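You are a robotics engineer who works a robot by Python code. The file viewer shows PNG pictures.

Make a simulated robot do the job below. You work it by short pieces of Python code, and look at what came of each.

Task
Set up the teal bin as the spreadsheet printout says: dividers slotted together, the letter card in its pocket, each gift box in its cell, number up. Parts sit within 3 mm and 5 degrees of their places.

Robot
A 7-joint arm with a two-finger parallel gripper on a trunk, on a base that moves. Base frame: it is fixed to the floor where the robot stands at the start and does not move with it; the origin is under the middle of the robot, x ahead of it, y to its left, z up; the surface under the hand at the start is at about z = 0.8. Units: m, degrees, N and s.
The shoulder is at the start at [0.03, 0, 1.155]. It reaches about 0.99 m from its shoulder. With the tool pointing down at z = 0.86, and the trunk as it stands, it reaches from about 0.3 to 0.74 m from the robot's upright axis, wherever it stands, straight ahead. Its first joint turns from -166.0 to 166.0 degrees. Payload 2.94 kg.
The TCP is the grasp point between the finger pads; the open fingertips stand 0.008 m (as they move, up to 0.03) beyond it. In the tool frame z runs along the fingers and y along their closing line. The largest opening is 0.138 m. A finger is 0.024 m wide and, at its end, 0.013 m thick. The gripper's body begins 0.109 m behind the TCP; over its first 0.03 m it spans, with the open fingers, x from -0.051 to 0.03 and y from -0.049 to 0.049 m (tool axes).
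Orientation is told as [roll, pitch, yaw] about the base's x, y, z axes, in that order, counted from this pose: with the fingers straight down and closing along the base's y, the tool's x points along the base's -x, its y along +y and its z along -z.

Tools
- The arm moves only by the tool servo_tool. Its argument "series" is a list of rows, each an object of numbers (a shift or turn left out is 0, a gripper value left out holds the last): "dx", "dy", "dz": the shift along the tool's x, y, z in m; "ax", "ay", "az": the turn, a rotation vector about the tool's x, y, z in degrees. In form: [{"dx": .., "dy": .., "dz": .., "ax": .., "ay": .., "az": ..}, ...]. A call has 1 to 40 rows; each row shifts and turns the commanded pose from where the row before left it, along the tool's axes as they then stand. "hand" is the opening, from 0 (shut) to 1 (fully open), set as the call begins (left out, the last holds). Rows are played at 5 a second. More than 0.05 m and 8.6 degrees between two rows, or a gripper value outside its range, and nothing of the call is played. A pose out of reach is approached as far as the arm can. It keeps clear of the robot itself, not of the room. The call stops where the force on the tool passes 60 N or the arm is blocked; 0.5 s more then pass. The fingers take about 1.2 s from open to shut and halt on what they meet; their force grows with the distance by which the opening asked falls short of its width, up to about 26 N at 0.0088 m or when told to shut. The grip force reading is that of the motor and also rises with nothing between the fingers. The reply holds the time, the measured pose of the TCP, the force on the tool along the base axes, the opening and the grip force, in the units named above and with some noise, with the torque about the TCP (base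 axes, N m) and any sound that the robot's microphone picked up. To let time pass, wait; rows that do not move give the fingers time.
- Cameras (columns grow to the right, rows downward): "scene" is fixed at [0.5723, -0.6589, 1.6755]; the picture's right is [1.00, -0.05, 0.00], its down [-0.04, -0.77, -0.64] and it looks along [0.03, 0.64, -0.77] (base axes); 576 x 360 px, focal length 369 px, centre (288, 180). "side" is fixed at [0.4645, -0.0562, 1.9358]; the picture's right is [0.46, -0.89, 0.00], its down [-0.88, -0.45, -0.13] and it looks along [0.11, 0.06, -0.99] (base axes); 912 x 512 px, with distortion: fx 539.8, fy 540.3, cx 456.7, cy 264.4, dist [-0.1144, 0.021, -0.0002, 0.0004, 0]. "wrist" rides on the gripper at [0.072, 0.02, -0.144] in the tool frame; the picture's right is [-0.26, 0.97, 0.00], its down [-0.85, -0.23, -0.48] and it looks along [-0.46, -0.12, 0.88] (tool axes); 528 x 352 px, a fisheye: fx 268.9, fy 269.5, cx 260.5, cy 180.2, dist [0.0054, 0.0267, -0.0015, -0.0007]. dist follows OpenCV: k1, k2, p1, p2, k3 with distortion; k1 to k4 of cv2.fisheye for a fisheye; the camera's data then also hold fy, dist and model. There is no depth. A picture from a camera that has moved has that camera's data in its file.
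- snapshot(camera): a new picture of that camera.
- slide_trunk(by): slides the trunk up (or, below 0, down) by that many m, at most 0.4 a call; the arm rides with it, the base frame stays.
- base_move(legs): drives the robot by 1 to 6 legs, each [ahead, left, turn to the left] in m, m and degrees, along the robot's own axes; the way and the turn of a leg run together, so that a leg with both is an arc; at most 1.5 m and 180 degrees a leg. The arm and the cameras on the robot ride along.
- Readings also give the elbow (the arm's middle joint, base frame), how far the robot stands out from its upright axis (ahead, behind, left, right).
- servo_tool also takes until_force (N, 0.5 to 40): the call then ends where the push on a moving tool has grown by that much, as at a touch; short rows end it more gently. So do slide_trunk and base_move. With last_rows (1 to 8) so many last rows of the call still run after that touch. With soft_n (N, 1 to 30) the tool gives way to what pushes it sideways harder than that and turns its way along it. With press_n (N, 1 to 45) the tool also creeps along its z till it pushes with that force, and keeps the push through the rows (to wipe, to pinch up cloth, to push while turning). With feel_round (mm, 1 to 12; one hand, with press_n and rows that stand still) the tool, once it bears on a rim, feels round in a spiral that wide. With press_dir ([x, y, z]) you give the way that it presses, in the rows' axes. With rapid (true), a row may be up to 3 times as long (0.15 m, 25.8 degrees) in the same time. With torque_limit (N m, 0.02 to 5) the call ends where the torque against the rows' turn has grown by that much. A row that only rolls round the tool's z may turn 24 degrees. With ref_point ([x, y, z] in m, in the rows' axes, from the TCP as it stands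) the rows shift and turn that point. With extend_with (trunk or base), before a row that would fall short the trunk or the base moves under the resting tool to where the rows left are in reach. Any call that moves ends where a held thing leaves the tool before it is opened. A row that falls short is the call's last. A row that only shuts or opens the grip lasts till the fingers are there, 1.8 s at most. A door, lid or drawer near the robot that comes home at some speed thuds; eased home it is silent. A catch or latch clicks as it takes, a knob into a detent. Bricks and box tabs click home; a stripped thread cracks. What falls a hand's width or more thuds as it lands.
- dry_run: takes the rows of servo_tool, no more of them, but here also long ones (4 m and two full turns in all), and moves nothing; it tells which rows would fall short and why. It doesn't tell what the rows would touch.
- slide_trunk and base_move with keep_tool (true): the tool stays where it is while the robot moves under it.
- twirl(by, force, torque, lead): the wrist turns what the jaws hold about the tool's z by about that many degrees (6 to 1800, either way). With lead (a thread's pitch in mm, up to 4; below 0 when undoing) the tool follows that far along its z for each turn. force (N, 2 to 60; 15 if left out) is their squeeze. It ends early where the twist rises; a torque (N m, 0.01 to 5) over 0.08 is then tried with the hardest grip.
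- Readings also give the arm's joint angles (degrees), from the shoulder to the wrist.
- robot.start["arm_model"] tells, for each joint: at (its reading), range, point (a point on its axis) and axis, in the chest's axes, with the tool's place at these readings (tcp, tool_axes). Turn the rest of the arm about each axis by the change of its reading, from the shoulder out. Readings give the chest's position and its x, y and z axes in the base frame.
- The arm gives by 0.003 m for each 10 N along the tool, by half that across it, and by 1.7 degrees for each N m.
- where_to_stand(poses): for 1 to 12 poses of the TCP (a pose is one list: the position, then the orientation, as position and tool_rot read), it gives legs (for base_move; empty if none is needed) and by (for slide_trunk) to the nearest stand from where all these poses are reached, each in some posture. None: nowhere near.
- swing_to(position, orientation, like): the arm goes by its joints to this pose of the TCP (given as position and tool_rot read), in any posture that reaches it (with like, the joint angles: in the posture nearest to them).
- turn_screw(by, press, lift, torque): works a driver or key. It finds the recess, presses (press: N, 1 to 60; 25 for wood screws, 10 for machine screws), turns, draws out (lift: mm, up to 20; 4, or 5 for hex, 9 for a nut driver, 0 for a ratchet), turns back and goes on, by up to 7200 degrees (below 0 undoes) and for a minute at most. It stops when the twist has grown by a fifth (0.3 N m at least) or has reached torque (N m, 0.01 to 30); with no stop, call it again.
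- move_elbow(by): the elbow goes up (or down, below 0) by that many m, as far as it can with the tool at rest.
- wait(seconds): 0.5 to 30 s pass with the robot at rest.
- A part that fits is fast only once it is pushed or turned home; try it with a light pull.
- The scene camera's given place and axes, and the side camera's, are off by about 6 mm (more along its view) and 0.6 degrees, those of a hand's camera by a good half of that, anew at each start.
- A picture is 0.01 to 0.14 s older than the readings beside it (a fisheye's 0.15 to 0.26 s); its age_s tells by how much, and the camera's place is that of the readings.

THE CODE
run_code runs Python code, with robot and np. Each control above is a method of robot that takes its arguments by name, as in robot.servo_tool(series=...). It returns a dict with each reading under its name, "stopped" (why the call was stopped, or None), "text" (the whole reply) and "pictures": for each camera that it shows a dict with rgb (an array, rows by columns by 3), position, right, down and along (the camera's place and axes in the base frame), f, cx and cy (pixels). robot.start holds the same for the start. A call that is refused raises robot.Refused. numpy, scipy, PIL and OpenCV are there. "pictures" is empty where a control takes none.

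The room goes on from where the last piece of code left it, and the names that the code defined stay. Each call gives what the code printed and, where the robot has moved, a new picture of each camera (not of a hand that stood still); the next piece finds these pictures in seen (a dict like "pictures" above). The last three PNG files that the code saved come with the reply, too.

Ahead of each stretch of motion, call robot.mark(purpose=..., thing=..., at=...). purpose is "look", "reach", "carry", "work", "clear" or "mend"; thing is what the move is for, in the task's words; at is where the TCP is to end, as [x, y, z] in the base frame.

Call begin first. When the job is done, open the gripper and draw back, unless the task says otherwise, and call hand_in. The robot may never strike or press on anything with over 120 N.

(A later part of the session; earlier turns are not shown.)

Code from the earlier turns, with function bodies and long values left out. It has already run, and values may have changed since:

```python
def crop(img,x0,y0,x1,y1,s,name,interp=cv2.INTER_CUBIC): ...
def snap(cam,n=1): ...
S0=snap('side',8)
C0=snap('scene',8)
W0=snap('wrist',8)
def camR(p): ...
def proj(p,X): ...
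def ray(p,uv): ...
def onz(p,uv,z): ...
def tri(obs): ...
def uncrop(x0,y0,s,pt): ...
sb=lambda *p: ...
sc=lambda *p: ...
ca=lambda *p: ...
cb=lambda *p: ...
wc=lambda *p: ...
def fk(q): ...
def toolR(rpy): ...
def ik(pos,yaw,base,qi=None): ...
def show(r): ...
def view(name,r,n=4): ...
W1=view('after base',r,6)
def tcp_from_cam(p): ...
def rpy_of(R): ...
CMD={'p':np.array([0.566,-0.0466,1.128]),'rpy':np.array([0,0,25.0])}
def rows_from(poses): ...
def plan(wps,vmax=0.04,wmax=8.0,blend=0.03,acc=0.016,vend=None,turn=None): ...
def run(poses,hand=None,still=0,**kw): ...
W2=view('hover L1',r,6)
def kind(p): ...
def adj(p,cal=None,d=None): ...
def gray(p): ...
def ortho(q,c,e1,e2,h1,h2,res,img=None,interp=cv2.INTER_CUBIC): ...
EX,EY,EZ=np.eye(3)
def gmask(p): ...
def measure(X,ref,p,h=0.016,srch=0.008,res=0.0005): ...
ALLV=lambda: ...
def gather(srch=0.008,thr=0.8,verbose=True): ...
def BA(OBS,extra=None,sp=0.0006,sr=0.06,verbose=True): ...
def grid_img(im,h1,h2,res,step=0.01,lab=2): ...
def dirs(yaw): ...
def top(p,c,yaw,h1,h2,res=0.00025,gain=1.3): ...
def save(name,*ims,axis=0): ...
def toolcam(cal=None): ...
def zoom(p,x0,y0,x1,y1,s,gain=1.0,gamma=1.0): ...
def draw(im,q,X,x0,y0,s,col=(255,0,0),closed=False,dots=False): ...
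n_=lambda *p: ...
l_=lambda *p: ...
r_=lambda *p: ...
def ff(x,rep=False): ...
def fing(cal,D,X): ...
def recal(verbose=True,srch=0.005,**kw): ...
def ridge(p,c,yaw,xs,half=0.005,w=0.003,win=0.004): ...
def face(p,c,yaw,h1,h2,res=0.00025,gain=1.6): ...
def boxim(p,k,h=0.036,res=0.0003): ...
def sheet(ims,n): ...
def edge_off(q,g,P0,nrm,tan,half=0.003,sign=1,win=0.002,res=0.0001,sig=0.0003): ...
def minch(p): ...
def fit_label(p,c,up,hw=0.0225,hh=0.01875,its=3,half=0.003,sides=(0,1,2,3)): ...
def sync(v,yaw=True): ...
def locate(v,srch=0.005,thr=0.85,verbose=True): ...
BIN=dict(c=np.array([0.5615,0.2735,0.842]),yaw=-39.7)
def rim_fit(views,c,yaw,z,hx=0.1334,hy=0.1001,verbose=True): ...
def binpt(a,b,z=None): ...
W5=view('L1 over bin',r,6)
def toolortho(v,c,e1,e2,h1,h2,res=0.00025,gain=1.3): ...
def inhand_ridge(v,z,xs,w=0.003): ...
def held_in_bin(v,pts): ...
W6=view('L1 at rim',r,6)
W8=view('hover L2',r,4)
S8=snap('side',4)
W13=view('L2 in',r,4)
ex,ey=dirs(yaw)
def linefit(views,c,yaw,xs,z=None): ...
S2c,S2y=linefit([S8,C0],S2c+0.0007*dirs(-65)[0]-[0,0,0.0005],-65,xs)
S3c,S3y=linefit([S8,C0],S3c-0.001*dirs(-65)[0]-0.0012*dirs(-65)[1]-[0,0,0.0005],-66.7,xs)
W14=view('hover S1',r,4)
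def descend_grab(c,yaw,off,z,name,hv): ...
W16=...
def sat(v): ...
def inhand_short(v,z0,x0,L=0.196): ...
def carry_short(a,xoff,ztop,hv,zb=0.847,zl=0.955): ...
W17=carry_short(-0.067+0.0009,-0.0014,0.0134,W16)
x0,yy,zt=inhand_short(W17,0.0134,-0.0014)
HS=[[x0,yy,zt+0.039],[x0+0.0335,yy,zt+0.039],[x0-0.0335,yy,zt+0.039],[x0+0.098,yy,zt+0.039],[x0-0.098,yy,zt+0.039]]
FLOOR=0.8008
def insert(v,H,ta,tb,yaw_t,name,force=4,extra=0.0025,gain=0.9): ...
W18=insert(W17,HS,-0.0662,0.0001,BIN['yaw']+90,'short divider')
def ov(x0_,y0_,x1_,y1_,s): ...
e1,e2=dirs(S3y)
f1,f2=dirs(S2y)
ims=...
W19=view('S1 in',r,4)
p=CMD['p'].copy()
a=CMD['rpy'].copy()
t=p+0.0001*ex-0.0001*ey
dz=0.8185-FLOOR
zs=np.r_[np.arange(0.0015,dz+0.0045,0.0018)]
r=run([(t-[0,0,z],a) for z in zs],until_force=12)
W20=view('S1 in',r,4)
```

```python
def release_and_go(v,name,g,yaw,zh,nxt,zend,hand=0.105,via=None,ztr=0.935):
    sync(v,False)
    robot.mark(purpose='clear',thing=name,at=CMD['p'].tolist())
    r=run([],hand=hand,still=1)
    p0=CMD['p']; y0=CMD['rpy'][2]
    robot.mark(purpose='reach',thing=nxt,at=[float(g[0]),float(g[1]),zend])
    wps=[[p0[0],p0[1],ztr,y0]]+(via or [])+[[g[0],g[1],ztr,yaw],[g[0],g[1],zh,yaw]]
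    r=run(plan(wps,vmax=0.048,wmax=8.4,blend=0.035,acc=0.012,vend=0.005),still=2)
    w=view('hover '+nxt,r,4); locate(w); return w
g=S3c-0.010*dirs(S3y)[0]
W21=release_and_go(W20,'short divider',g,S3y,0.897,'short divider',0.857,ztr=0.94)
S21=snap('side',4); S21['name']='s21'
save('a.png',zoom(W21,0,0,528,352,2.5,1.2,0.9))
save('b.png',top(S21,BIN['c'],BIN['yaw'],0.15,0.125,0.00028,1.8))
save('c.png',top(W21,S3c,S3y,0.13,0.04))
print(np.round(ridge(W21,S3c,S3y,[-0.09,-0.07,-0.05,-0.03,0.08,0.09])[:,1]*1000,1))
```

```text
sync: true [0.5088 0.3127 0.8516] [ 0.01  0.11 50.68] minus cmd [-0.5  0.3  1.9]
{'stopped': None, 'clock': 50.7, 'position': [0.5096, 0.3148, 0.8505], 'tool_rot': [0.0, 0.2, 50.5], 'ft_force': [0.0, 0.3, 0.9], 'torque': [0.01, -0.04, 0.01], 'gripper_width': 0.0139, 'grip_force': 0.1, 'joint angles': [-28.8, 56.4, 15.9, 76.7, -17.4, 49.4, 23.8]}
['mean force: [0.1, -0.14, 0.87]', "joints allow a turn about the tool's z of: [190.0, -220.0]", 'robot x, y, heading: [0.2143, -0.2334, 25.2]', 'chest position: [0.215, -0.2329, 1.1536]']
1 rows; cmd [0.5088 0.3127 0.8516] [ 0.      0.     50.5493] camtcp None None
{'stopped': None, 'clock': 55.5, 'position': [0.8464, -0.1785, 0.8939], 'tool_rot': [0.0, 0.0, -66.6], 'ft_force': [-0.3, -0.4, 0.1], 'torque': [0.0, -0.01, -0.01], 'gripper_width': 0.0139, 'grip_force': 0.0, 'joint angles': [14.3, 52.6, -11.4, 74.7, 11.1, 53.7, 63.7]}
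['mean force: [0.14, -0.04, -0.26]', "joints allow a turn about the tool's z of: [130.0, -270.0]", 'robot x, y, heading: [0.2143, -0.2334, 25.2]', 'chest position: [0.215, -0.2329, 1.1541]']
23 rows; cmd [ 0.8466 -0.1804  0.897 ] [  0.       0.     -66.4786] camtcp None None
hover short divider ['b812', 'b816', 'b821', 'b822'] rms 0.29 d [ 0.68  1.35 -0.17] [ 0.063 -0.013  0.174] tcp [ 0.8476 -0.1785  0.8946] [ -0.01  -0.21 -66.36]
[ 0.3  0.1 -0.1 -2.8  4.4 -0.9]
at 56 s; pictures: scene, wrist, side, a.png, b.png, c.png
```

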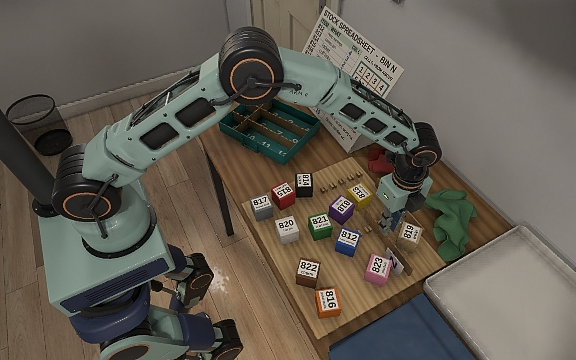

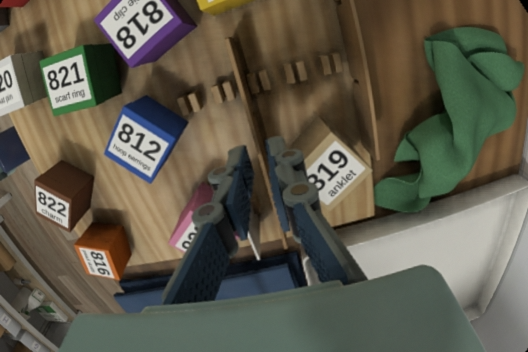

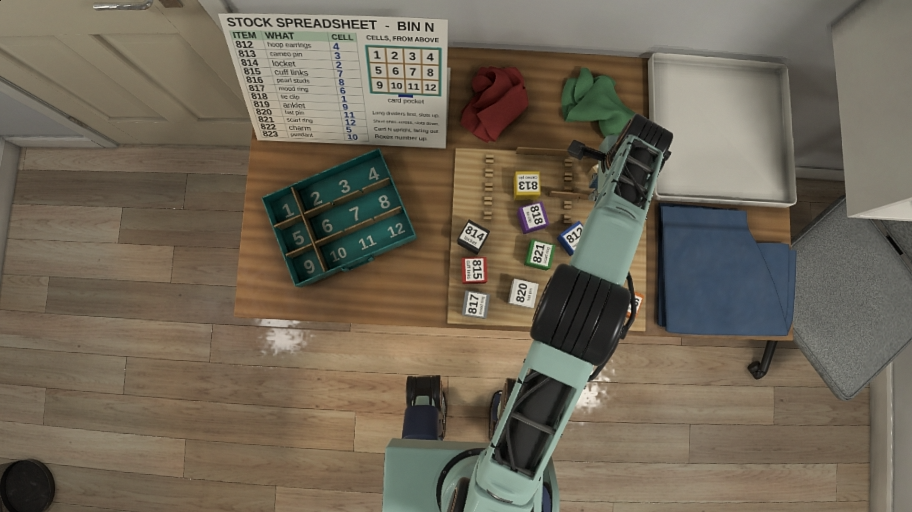

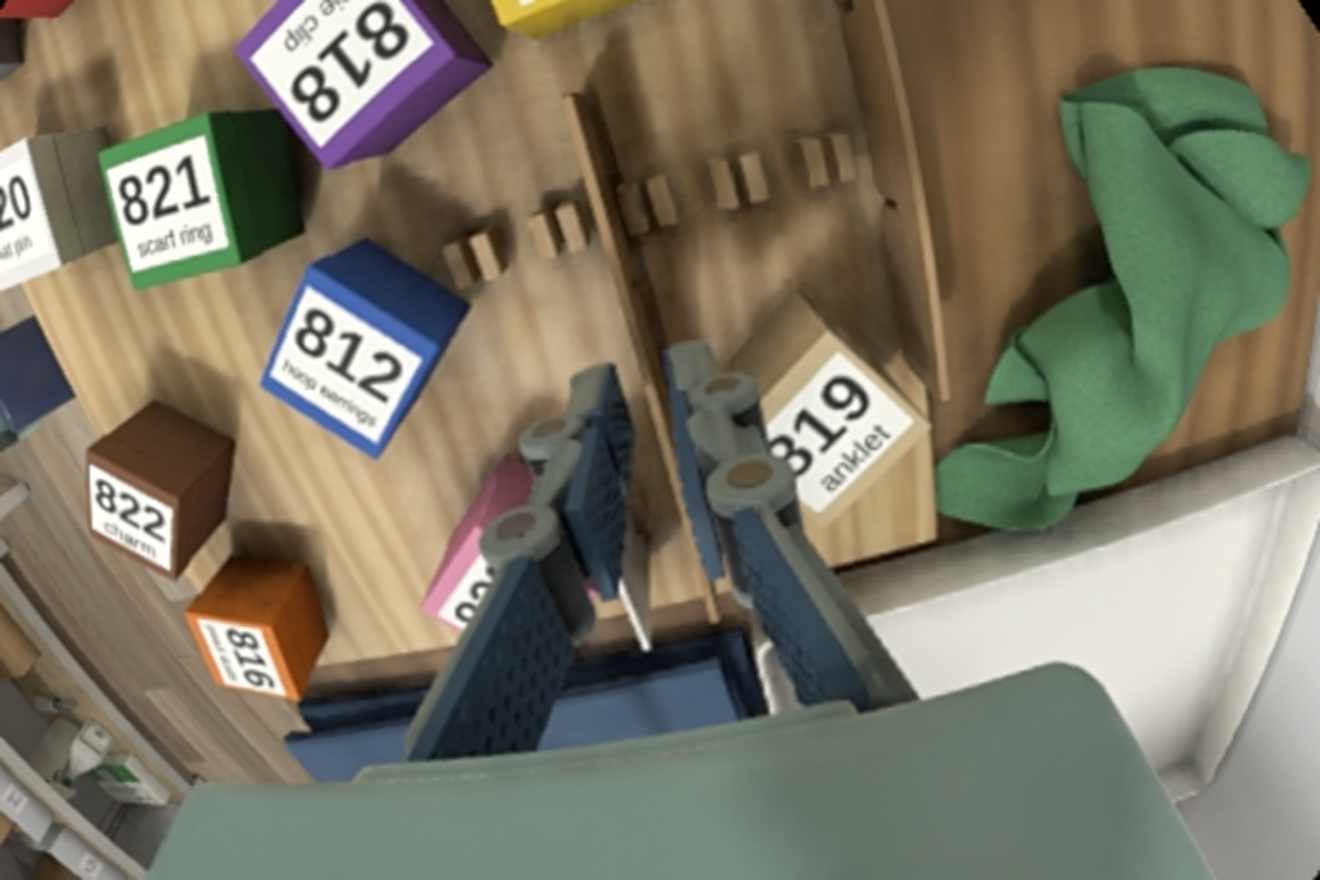

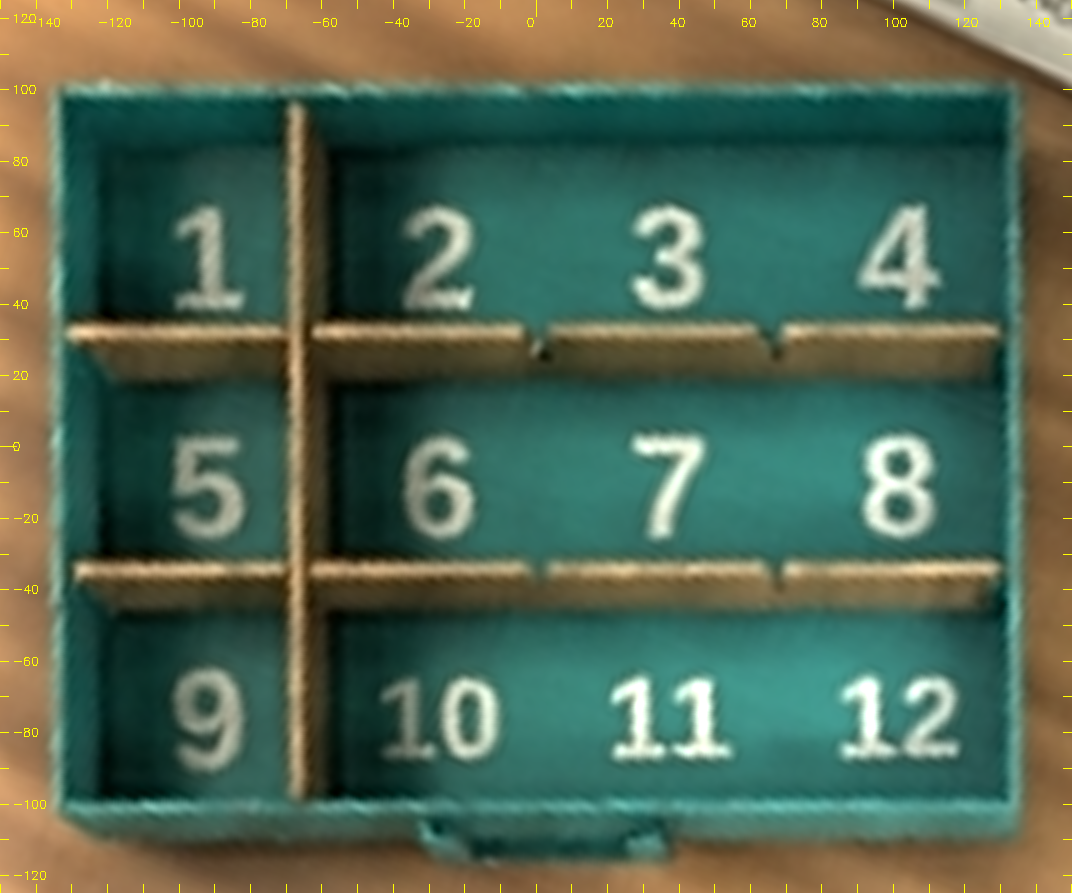

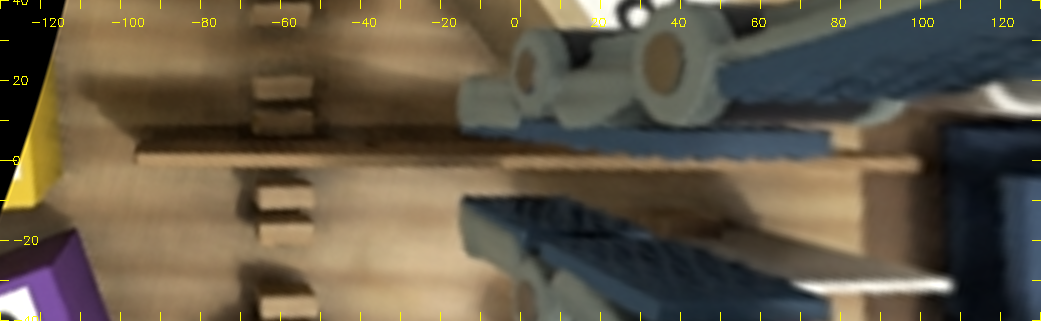

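```python
def fullcal(verbose=True):
    OBS=gather(0.004,0.9,False)
    OBS+= [o for o in gather(0.004,0.8,False) if o[1] is C0 and not any(a[0]==o[0] and a[1] is C0 for a in OBS)]
    BA(OBS,extra=fing,sp=0.0009,sr=0.07,verbose=verbose)
fullcal()
c,yaw=rim_fit([S0,C0,W0,W1,W2,W5,W6,W17],BIN['c'],BIN['yaw'],BIN['c'][2]); BIN['c'],BIN['yaw']=c,yaw; ex,ey=dirs(yaw)
S3c,S3y=linefit([S8,W21],S3c,S3y,[-0.09,-0.07,-0.05,-0.04,0.085,0.09])
S2c,S2y=linefit([S8,W21],S2c,S2y,[-0.02,0.0,0.02,0.04,0.06,0.085])
save('c.png',top(W21,S3c,S3y,0.13,0.02),top(S21,S3c,S3y,0.13,0.02),top(S8,S3c,S3y,0.13,0.02),top(W21,S2c,S2y,0.13,0.02),top(S8,S2c,S2y,0.13,0.02))
def descend_grab(c,yaw,off,z,name,hv):
    q=adj(hv); err=q['tcp']-CMD['p']; CMD['p']=CMD['p']+0.7*err
    e1,e2=dirs(yaw); g=c+off*e1
    y=CMD['rpy'][2]+((yaw-CMD['rpy'][2]+90)%180-90)
    robot.mark(purpose='reach',thing=name,at=[float(g[0]),float(g[1]),z])
    r=run(plan([[g[0],g[1],CMD['p'][2]-0.010,y],[g[0],g[1],z,y]],vmax=0.02,acc=0.008,blend=0.008,vend=0.004),still=1)
    v=view('at '+name,r,3); locate(v); q=adj(v); d=q['R'].T@(c-q['tcp']); print('thing in tool',d)
    return v,d
W22,d=descend_grab(S3c,S3y,-0.0095,0.856,'short divider',W21)
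if abs(d[1])<0.002:
    r=run([],hand=0.0,still=1)
    W23=view('held S3',r,4); locate(W23)
    save('b.png',toolortho(W22,[0,0,d[2]],-EX,-EY,0.125,0.015,0.0002),toolortho(W23,[0,0,0.012],-EX,-EY,0.125,0.015,0.0002))
    save('a.png',zoom(W23,130,0,400,300,4,1.2,0.9))
```

```text
side 24 rms 0.05 max 0.11 b816
start 16 rms 0.06 max 0.17 d12
after base 19 rms 0.07 max 0.32 d7
hover L1 12 rms 0.04 max 0.08 b816
at L1 8 rms 0.03 max 0.06 b820
held L1 8 rms 0.05 max 0.12 d8
hover L2 4 rms 0.02 max 0.04 b821
at L2 1 rms 0.01 max 0.01 b812
held L2 2 rms 0.01 max 0.02 b812
hover S1 5 rms 0.05 max 0.10 d7
at short divider 4 rms 0.02 max 0.04 b812
held S1 5 rms 0.03 max 0.06 b821
hover short divider 4 rms 0.10 max 0.17 b812
scene 20 rms 0.05 max 0.13 b816
L1 over bin 7 rms 0.04 max 0.10 d5
L1 at rim 7 rms 0.05 max 0.07 d5
L1 in 7 rms 0.05 max 0.11 d9
L2 over bin 4 rms 0.04 max 0.09 d9
L2 at rim 4 rms 0.04 max 0.06 d6
S over bin 5 rms 0.10 max 0.20 d5
short divider in 5 rms 0.08 max 0.15 d9
S1 in 5 rms 0.10 max 0.20 d10
S1 in 4 rms 0.05 max 0.07 d12
L2 in 3 rms 0.07 max 0.11 d10
side [ 3.2838 -1.3403  0.2948] [-0.2144  0.2214  0.2921] sd [2.8794 2.3751 1.522 ] [0.1167 0.1492 0.0464]
scene [  3.3916   8.4163 -12.8675] [-0.5734  0.3783 -0.3178] sd [1.7263 1.0953 2.1598] [0.0852 0.1188 0.0502]
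mount [ 0.568   0.7906 -2.2749] [ 0.0689 -0.0402 -0.2329] sd [0.2297 0.1647 1.1917] [0.0437 0.0589 0.0418]
start [1.35 0.02 0.21] [-0.02  -0.081  0.001]
after base [-0.19  0.21 -0.56] [-0.013 -0.022  0.039]
hover L1 [ 0.04 -0.7  -0.65] [-0.001  0.049  0.005]
at L1 [-1.61 -0.1   0.49] [0.027 0.009 0.027]
held L1 [ 0.02 -0.98 -0.78] [-0.089 -0.08  -0.096]
L1 over bin [ 1.51  0.76 -0.7 ] [ 0.004 -0.03  -0.052]
L1 at rim [ 0.92 -0.58  1.01] [ 0.008 -0.001  0.025]
L1 in [-0.19  0.85  0.37] [0.    0.026 0.025]
hover L2 [-0.6   0.41 -0.05] [0.001 0.009 0.022]
at L2 [ 0.35 -0.07 -0.01] [-0.    -0.    -0.005]
held L2 [-0.07 -0.54 -0.5 ] [-0.012 -0.004  0.009]
L2 over bin [0.08 0.3  0.45] [0.005 0.004 0.016]
L2 at rim [ 0.45  0.89 -0.04] [ 0.01  -0.005 -0.003]
L2 in [-0.17  0.11  0.23] [ 0.003  0.003 -0.008]
hover S1 [-1.69 -0.42  1.25] [0.007 0.033 0.059]
at short divider [-0.05 -0.71  1.49] [-0.031 -0.011  0.011]
held S1 [-0.08 -0.59 -0.81] [-0.006  0.003  0.01 ]
S over bin [ 0.59  0.88 -0.27] [0.042 0.017 0.012]
short divider in [-1.31 -0.84 -1.67] [ 0.015  0.021 -0.015]
S1 in [ 0.5  -0.67  0.71] [-0.008 -0.013 -0.085]
S1 in [-0.69  0.44  0.18] [ 0.005  0.001 -0.039]
hover short divider [ 0.71  1.17 -0.09] [0.038 0.009 0.125]
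floor 0.8003862481054157
rim [0.5615 0.2708 0.8414] -39.49 half 133.94 100.39 n 270 mad 0.18
s8 [-0.2  0.1  0.  -0.1  0.7  0.8]
hover short divider [ 0.1  0.   0.  -0.5  0.  -0.1]
[ 0.8502 -0.1897  0.8445] -66.83
s8 [-0.4 -0.5 -0.4 -0.5 -0.2 -0.1]
hover short divider [0.4 0.4 0.3 0.2 0.2 0.1]
[ 0.9069 -0.0854  0.8445] -65.1
{'stopped': None, 'clock': 56.9, 'position': [0.8461, -0.1811, 0.8552], 'tool_rot': [0.0, -0.1, -66.6], 'ft_force': [0.1, 0.4, 0.1], 'torque': [0.0, 0.0, 0.03], 'gripper_width': 0.0139, 'grip_force': 0.1, 'joint angles': [14.8, 56.2, -10.9, 74.9, 11.8, 50.0, 63.2]}
["joints allow a turn about the tool's z of: [130.0, -270.0]", 'robot x, y, heading: [0.2143, -0.2334, 25.2]', 'chest position: [0.215, -0.2329, 1.1541]']
6 rows; cmd [ 0.8465 -0.181   0.856 ] [  0.       0.     -66.8297] camtcp None None
at short divider ['b812', 'b816', 'b821', 'b822'] rms 0.08 d [2.09 0.12 0.28] [-0.06   0.016  0.031] tcp [ 0.8467 -0.1804  0.8561] [ -0.11  -0.2  -66.74]
thing in tool [-0.0099 -0.0005  0.0116]
{'stopped': None, 'clock': 57.7, 'position': [0.846, -0.181, 0.8551], 'tool_rot': [0.0, -0.1, -66.6], 'ft_force': [0.5, -0.5, 0.4], 'torque': [-0.04, 0.04, 0.02], 'gripper_width': 0.0028, 'grip_force': 23.0, 'joint angles': [14.8, 56.2, -10.9, 74.9, 11.8, 50.0, 63.2]}
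['mean force: [-0.23, -0.17, 0.19]', "joints allow a turn about the tool's z of: [130.0, -270.0]", 'robot x, y, heading: [0.2143, -0.2334, 25.2]', 'chest position: [0.215, -0.2329, 1.1541]']
1 rows; cmd [ 0.8465 -0.181   0.856 ] [  0.       0.     -66.8297] camtcp None None
held S3 ['b812', 'b816', 'b819', 'b821', 'b822'] rms 0.08 d [ 1.8   0.09 -0.55] [-0.06   0.019  0.03 ] tcp [ 0.8463 -0.1804  0.8552] [ -0.11  -0.2  -66.74]
at 58 s; pictures: scene, wrist, side, c.png, b.png, a.png
```

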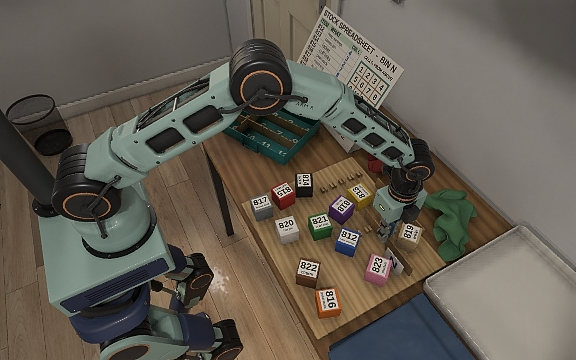

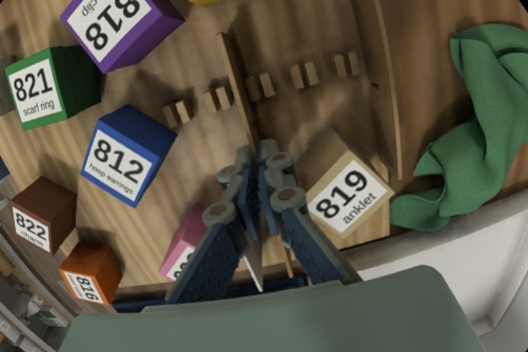

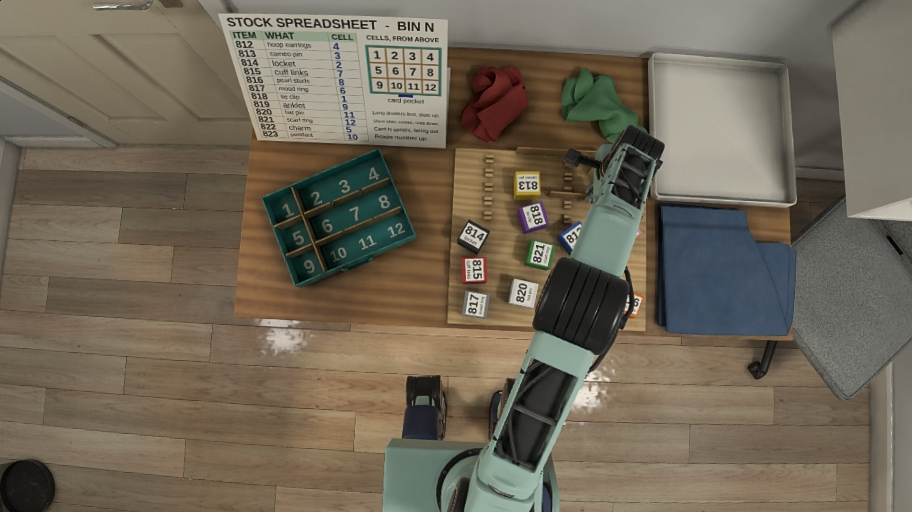

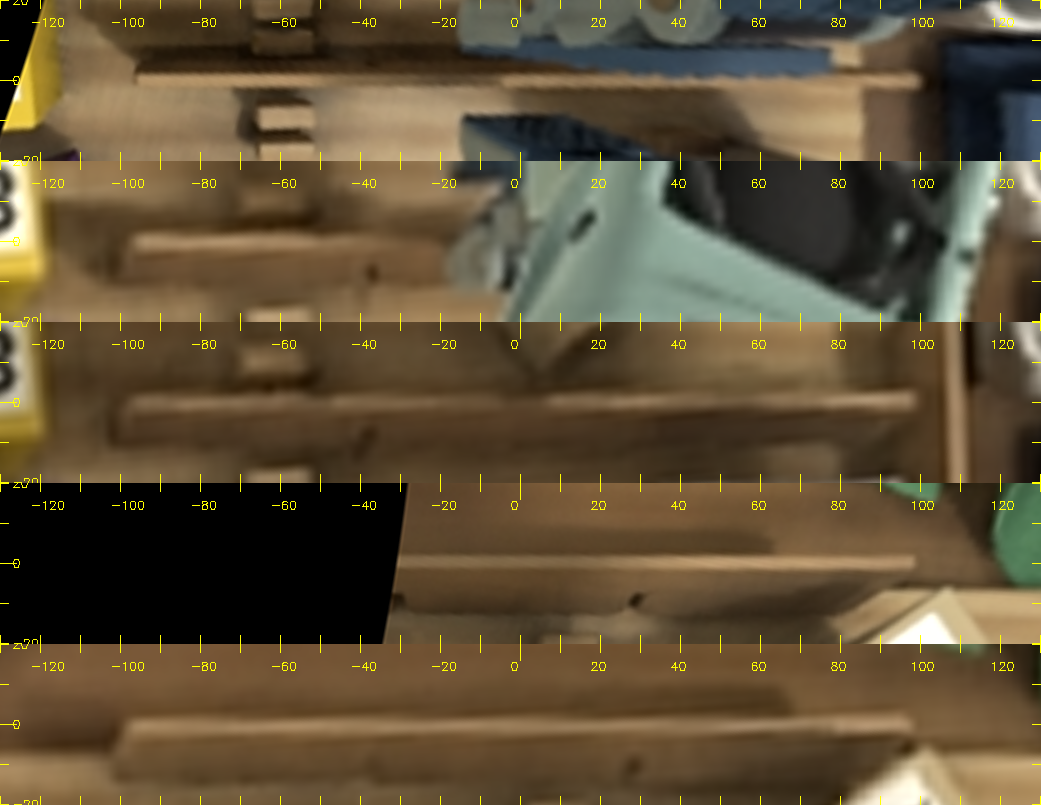

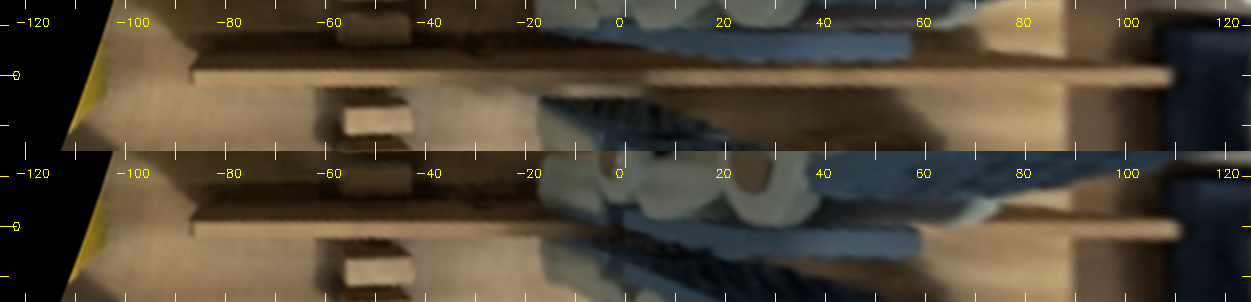

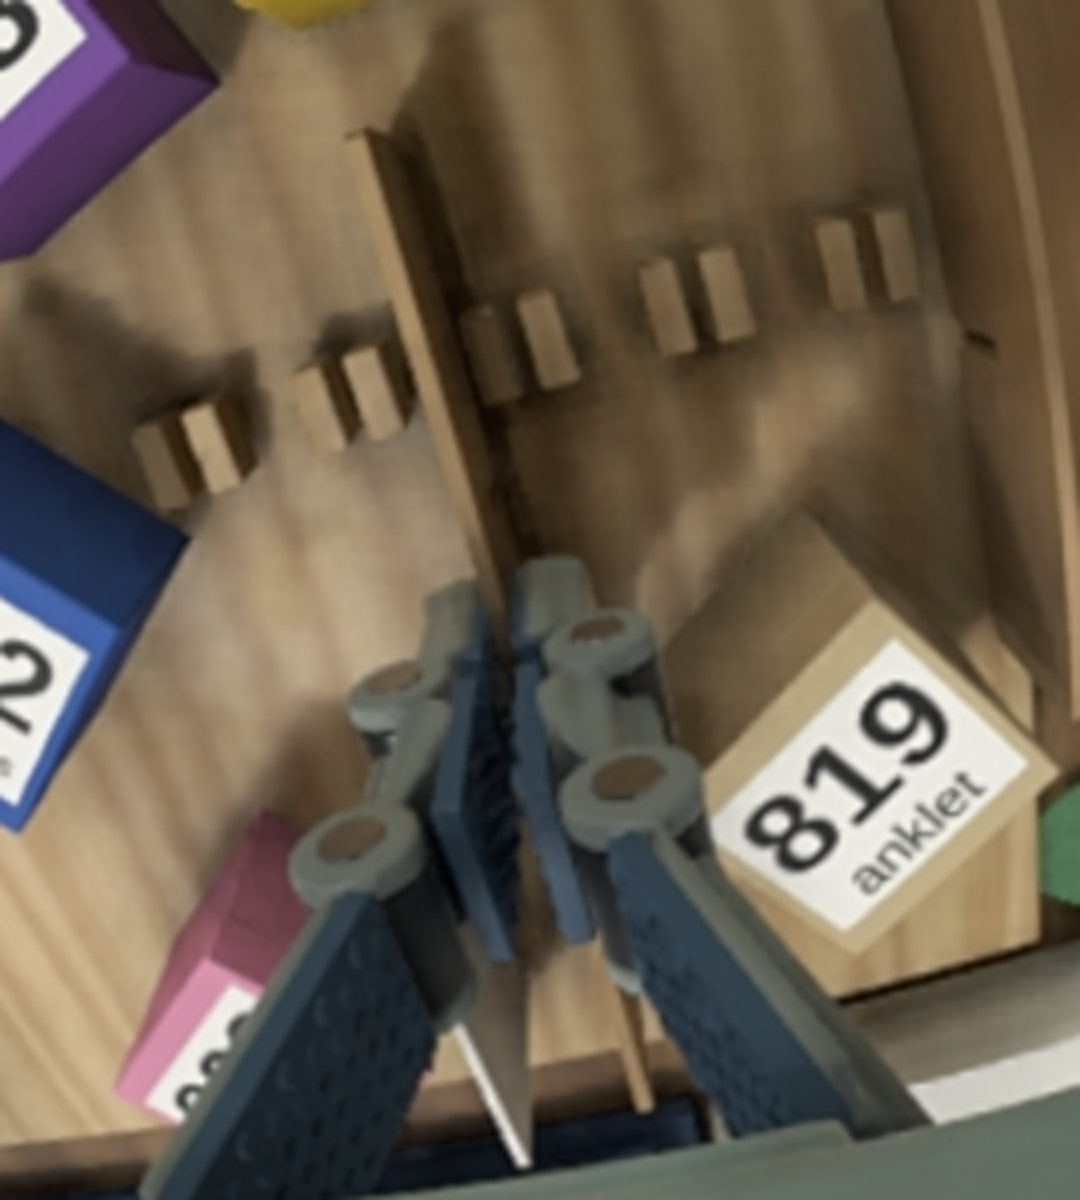

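```python
W24=carry_short(0.0001,-0.0116,0.0108,W23,zl=0.96)
x0,yy,zt=inhand_short(W24,0.0108,-0.0116)
HS=[[x0,yy,zt+0.039],[x0+0.0335,yy,zt+0.039],[x0-0.0335,yy,zt+0.039],[x0+0.098,yy,zt+0.039],[x0-0.098,yy,zt+0.039]]
print(held_in_bin(W24,HS))
c_,y_=rim_fit([W24],BIN['c'],BIN['yaw'],BIN['c'][2]); print((c_-BIN['c'])@ex,(c_-BIN['c'])@ey)
save('a.png',zoom(W24,0,0,528,352,2.5,1.2,0.9))
save('b.png',top(W24,binpt(0,0,0.8395),BIN['yaw'],0.14,0.11,0.00022,1.4))
def grid_meas(v,z=0.8395):
    q=adj(v); g=sat(v)
    for b in (-0.0335,0.0335):
        o=ridge(v,binpt(0,b,z),BIN['yaw'],[-0.11,-0.09,-0.045,0.045,0.09,0.11],half=0.002); print('long',b,np.round(o[:,1]*1000,1))
        out=[]
        for a in (0,0.067):
            l,s1=edge_off(q,g,binpt(a-0.0037,b+0.0003,z),ex,ey,half=0.002,sign=-1,win=0.0006,sig=0.0002); r_,s2=edge_off(q,g,binpt(a+0.0037,b+0.0003,z),ex,ey,half=0.002,sign=1,win=0.0006,sig=0.0002)
            out.append((round((a-0.0037+l)*1000,1),round((a+0.0037+r_)*1000,1)))
        l,_=edge_off(q,g,binpt(-0.1315,b,z),ex,ey,half=0.002,sign=1,win=0.0006,sig=0.0002); r_,_=edge_off(q,g,binpt(0.1315,b,z),ex,ey,half=0.002,sign=-1,win=0.0006,sig=0.0002)
        print('  slots',out,'ends',round(l*1000-131.5,1),round(r_*1000+131.5,1))
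grid_meas(W24)
```

```text
sync: true [ 0.8463 -0.1804  0.8552] [ -0.11  -0.2  -66.74] minus cmd [-0.1  0.6 -0.8]
{'stopped': None, 'clock': 62.8, 'position': [0.5539, 0.2623, 0.8977], 'tool_rot': [0.3, -0.3, 50.4], 'ft_force': [-0.7, 0.1, 0.1], 'torque': [0.02, 0.02, 0.01], 'gripper_width': 0.0028, 'grip_force': 23.5, 'joint angles': [-21.8, 48.2, 15.5, 84.1, -14.8, 49.5, 16.6]}
['mean force: [-0.35, -0.07, -0.11]', "joints allow a turn about the tool's z of: [200.0, -220.0]", 'robot x, y, heading: [0.2143, -0.2334, 25.2]', 'chest position: [0.215, -0.2329, 1.1539]']
25 rows; cmd [0.5542 0.2618 0.8968] [ 0.      0.     50.5051] camtcp None None
S over bin ['d1', 'd5', 'd7', 'd8', 'd9', 'd10', 'd11', 'd12'] rms 0.28 d [-0.79 -1.43 -1.47] [-0.051  0.013 -0.055] tcp [0.5537 0.2608 0.8963] [ 0.35 -0.19 50.28]
ends 87.06 -110.89 len 197.95 z 10.8 y -0.4 33 12
ends 86.91 -109.08 len 195.99 z 9.26 y -0.19 33 12
ends 86.91 -109.09 len 196.0 z 9.26 y -0.19 33 12
[[  0.3   -1.39 848.08]
 [  0.17 -34.89 847.97]
 [  0.44  32.11 848.19]
 [ -0.08 -99.39 847.75]
 [  0.69  96.6  848.41]]
rim [0.5612 0.2705 0.8413] -39.51 half 133.51 99.87 n 42 mad 0.05
-4.822526185324368e-05 -0.0004174785010946018
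long -0.0335 [ 0.2  0.1  0.1  0.1 -0.1 -0.1]
  slots [(np.float64(-2.1), np.float64(4.4)), (np.float64(63.8), np.float64(70.9))] ends -130.1 130.5
long 0.0335 [-0.2 -0.2 -0.2 -0.7 -0.4 -0.2]
  slots [(np.float64(-1.5), np.float64(6.0)), (np.float64(63.4), np.float64(69.1))] ends -130.5 130.1
at 63 s; pictures: scene, wrist, side, a.png, b.png
```

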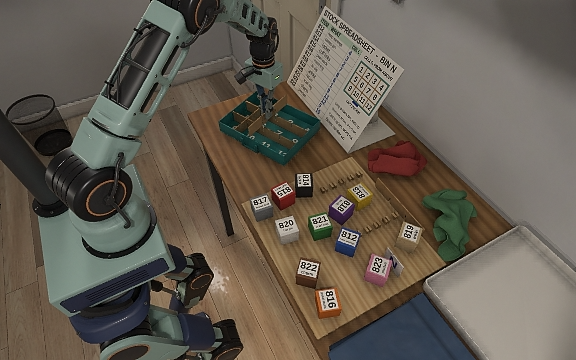

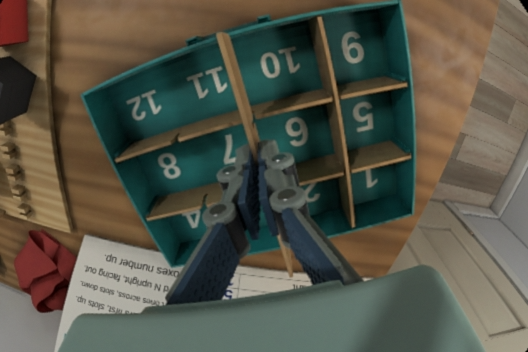

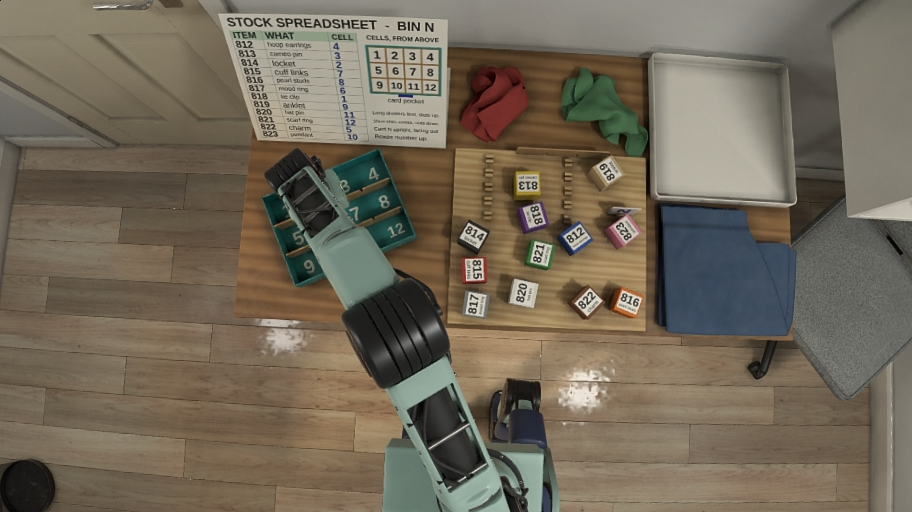

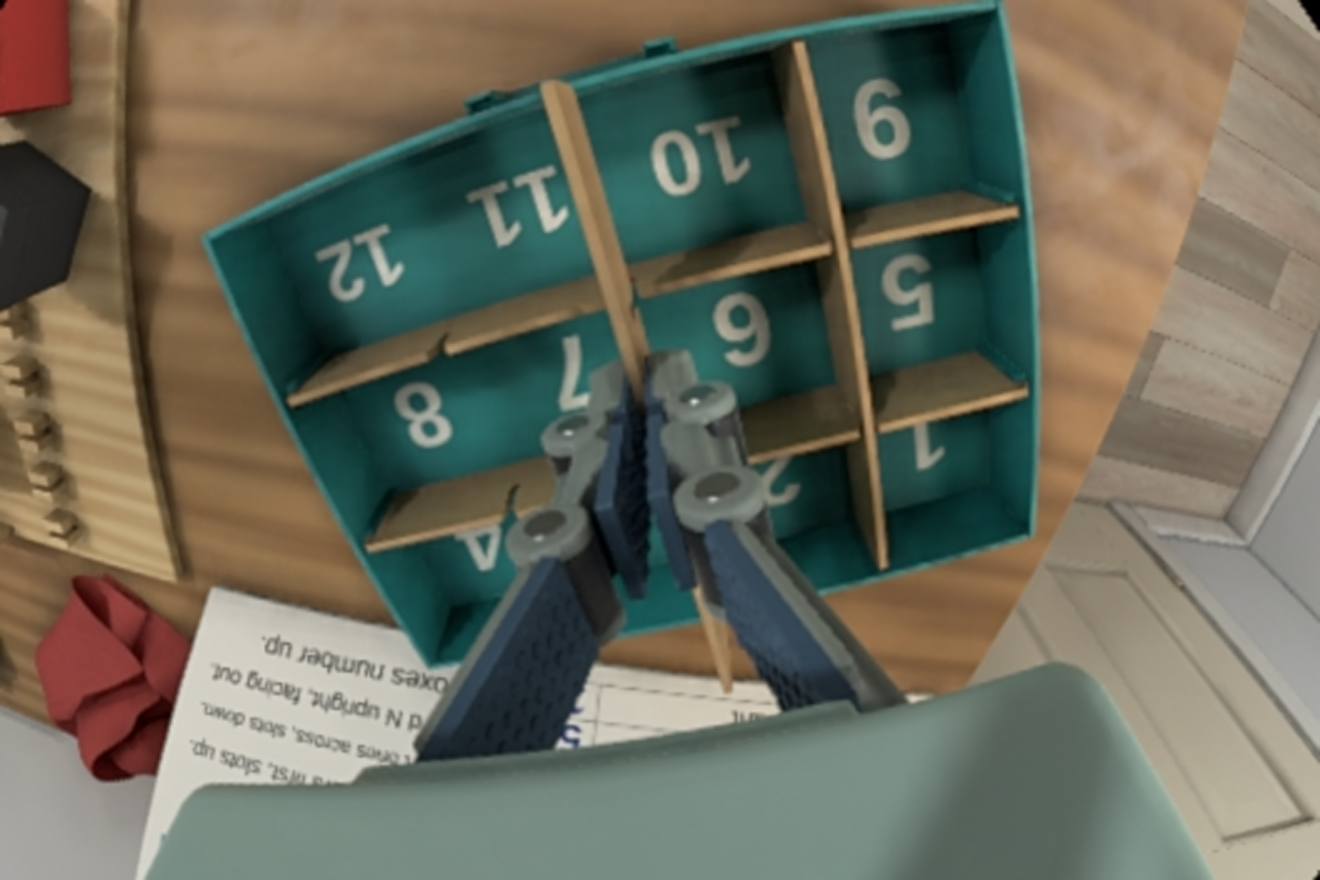

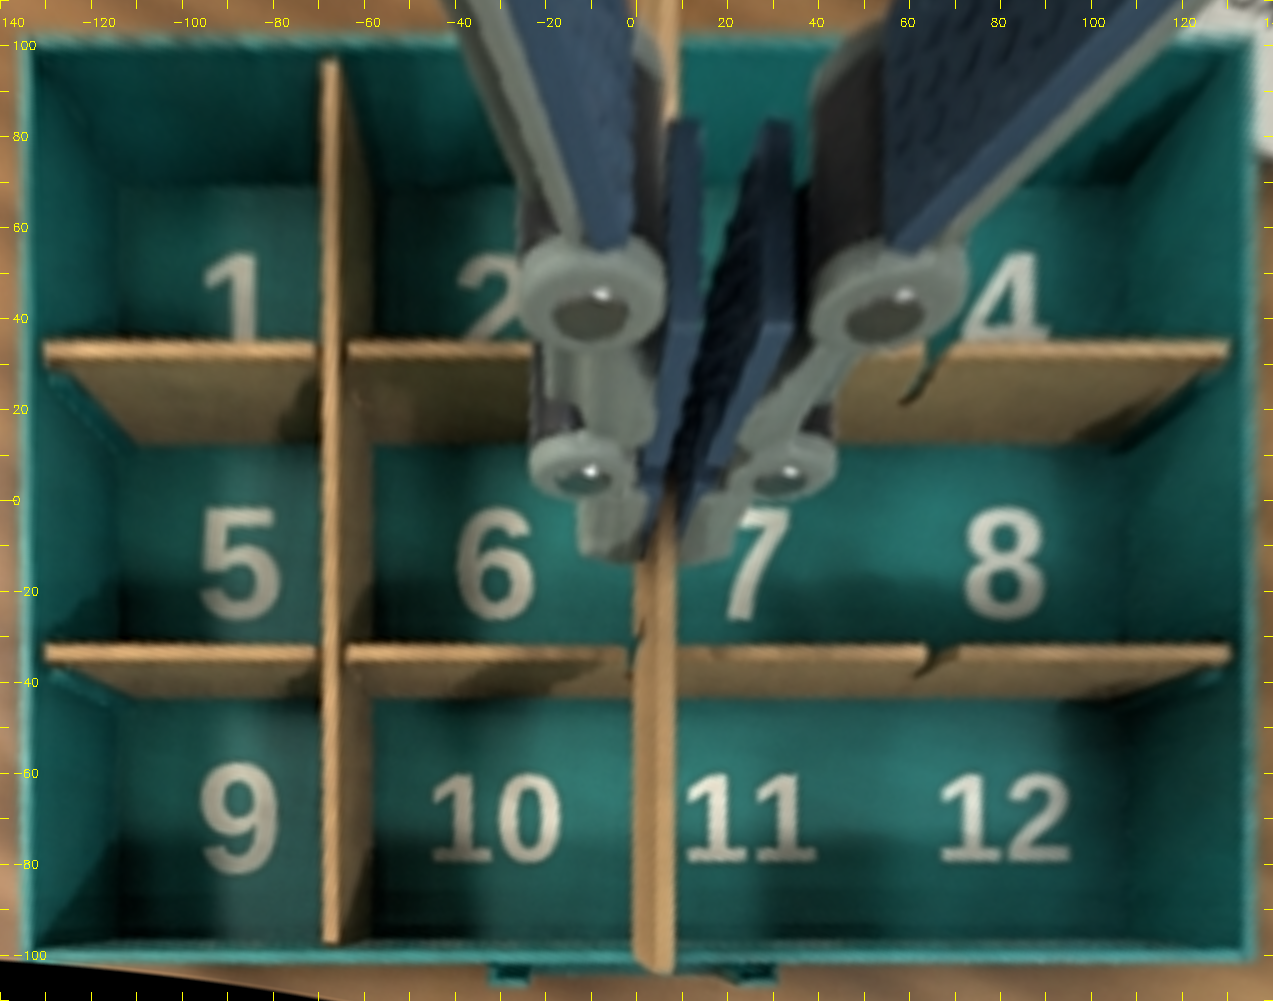

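```python
def insert2(v,da,db,zbot,name,force=8):
    sync(v,False)
    p=CMD['p'].copy(); a=CMD['rpy'].copy()
    t=p+da*ex+db*ey; dz=zbot-FLOOR
    zs=[0.0003,0.001,0.0025,0.0045]
    while zs[-1]<dz+0.002:
        zb=zbot-zs[-1]
        zs.append(zs[-1]+(0.002 if (zb>0.836 or 0.815<zb<0.824 or zb<0.805) else 0.004))
    robot.mark(purpose='work',thing=name,at=[float(t[0]),float(t[1]),float(p[2]-dz)])
    r=run([(t-[0,0,z],a) for z in zs],until_force=force,still=0)
    w=view(name+' in',r,4); locate(w,thr=0.9); return w
HS=[[-0.0109,-0.0003,0.0497],[-0.0109+0.0977,-0.0003,0.0497],[-0.0109-0.0977,-0.0003,0.0497]]
W25=insert2(W24,-0.00015,0.0013,0.8475,'short divider'); print(held_in_bin(W25,HS)); inhand_short(W25,0.0107,-0.011)
save('a.png',zoom(W25,0,0,528,352,2.5,1.2,0.9))
```

```text
sync: true [0.5537 0.2608 0.8963] [ 0.35 -0.19 50.28] minus cmd [-0.5 -1.  -0.5]
{'stopped': None, 'clock': 67.3, 'position': [0.5533, 0.2637, 0.8498], 'tool_rot': [0.0, -0.1, 50.4], 'ft_force': [-0.3, 1.9, 6.5], 'torque': [-0.12, 0.11, 0.03], 'gripper_width': 0.0028, 'grip_force': 23.1, 'joint angles': [-23.0, 53.2, 14.1, 83.4, -15.8, 45.3, 17.4]}
["joints allow a turn about the tool's z of: [200.0, -220.0]", 'robot x, y, heading: [0.2143, -0.2334, 25.2]', 'chest position: [0.2148, -0.2332, 1.1541]']
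21 rows; cmd [0.5544 0.2619 0.8458] [ 0.      0.     50.5051] camtcp None None
short divider in ['d9', 'd10', 'd12'] rms 0.12 d [ 0.92  0.13 -0.66] [-0.017 -0.034 -0.006] tcp [0.5541 0.2622 0.8494] [ 0.15 -0.18 50.36]
[[ -0.07  -0.27 799.73]
 [ -0.32 -97.97 799.43]
 [  0.17  97.43 800.02]]
ends 86.12 -109.11 len 195.23 z 10.7 y -0.39 73 37
ends 86.17 -109.83 len 196.0 z 11.32 y -0.47 73 37
ends 86.17 -109.83 len 196.0 z 11.32 y -0.47 73 37
at 67 s; pictures: scene, wrist, side, a.png
```

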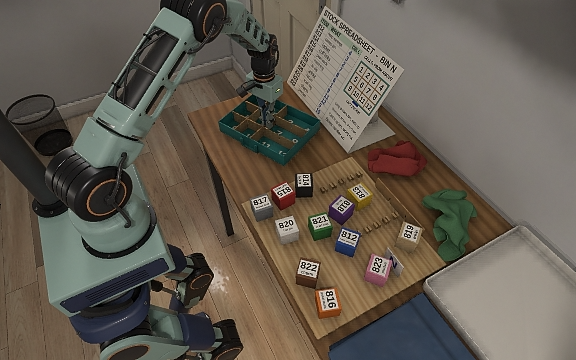

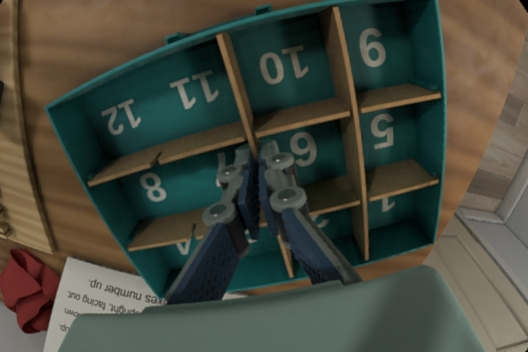

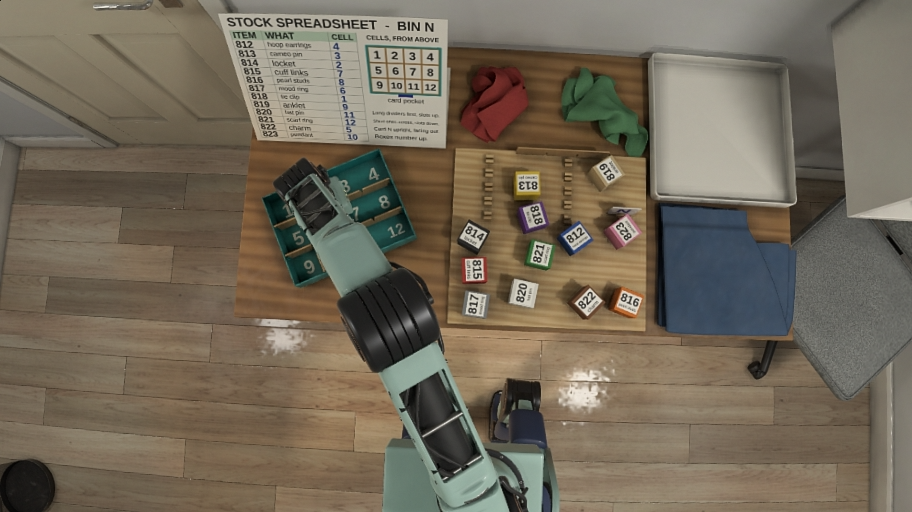

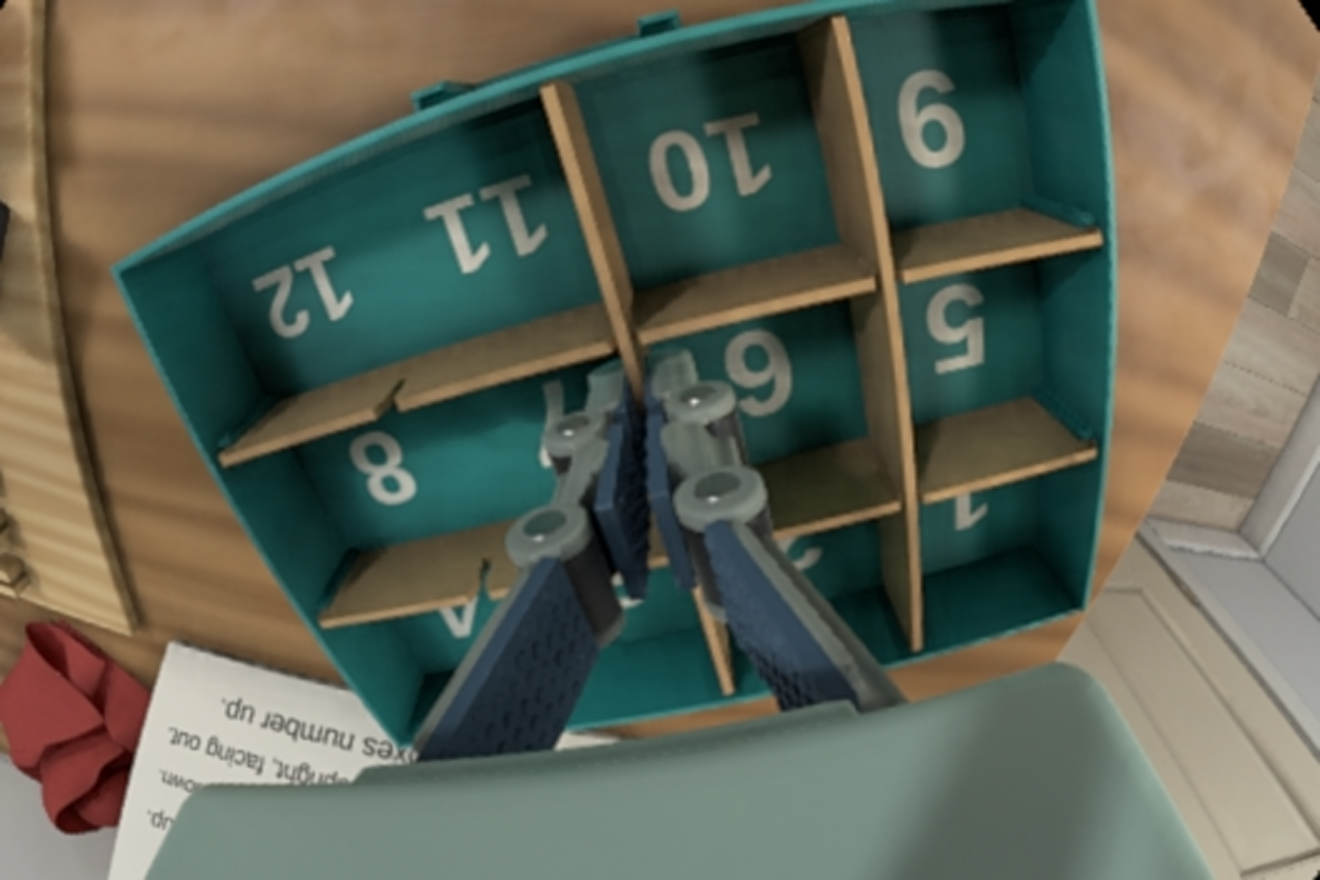

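```python
def release_and_go(v,name,g,yaw,zh,nxt,zend,hand=0.105,via=None,ztr=0.935,keepz=False):
    z=CMD['p'][2]; sync(v,False)
    if keepz: CMD['p'][2]=z+0.0005
    robot.mark(purpose='clear',thing=name,at=CMD['p'].tolist())
    r=run([],hand=hand,still=1)
    p0=CMD['p']; y0=CMD['rpy'][2]
    robot.mark(purpose='reach',thing=nxt,at=[float(g[0]),float(g[1]),zend])
    wps=[[p0[0],p0[1],ztr,y0]]+(via or [])+[[g[0],g[1],ztr,yaw],[g[0],g[1],zh,yaw]]
    r=run(plan(wps,vmax=0.048,wmax=8.4,blend=0.035,acc=0.012,vend=0.005),still=2)
    w=view('hover '+nxt,r,4); locate(w); return w
W26=release_and_go(W25,'short divider',S2c,S2y+180,0.893,'short divider',0.856,ztr=0.93,keepz=True)
S26=snap('side',4); S26['name']='s26'
save('a.png',zoom(W26,0,0,528,352,2.5,1.2,0.9))
save('c.png',top(W26,S2c,S2y,0.13,0.04))
print(np.round(ridge(W26,S2c,S2y,[-0.09,-0.07,0.03,0.05,0.07,0.09])[:,1]*1000,1))
```

```text
sync: true [0.5541 0.2622 0.8494] [ 0.15 -0.18 50.36] minus cmd [-0.4  0.3  3.6]
{'stopped': None, 'clock': 68.3, 'position': [0.5532, 0.2635, 0.8496], 'tool_rot': [0.0, -0.1, 50.4], 'ft_force': [0.9, -0.1, 0.2], 'torque': [0.0, -0.01, 0.02], 'gripper_width': 0.0139, 'grip_force': 0.1, 'joint angles': [-23.1, 53.1, 14.0, 83.5, -15.8, 45.3, 17.5]}
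['mean force: [0.09, 0.04, 0.68]', "joints allow a turn about the tool's z of: [200.0, -220.0]", 'robot x, y, heading: [0.2143, -0.2334, 25.2]', 'chest position: [0.215, -0.2329, 1.1539]']
1 rows; cmd [0.5541 0.2622 0.8463] [ 0.      0.     50.5051] camtcp None None
{'stopped': None, 'clock': 72.2, 'position': [0.9074, -0.086, 0.8929], 'tool_rot': [-0.2, 0.0, 114.9], 'ft_force': [-0.4, 0.2, -0.3], 'torque': [-0.01, -0.03, 0.04], 'gripper_width': 0.0139, 'grip_force': 0.1, 'joint angles': [23.6, 67.6, 25.9, 47.8, -25.6, 68.7, -93.2]}
['mean force: [0.02, 0.28, -0.33]', "joints allow a turn about the tool's z of: [290.0, -80.0]", 'robot x, y, heading: [0.2143, -0.2334, 25.2]', 'chest position: [0.215, -0.233, 1.154]']
19 rows; cmd [ 0.9069 -0.0854  0.893 ] [  0.       0.     114.9003] camtcp None None
hover short divider ['b812', 'b813', 'b814', 'b815', 'b818', 'b821'] rms 0.08 d [ 0.79 -0.66 -1.14] [ 0.05  -0.009  0.075] tcp [ 0.908  -0.0874  0.8937] [ -0.24  -0.13 114.86]
[ 0.3  3.  -0.1 -0.2 -0.1 -0.1]
at 72 s; pictures: scene, wrist, side, a.png, c.png
```

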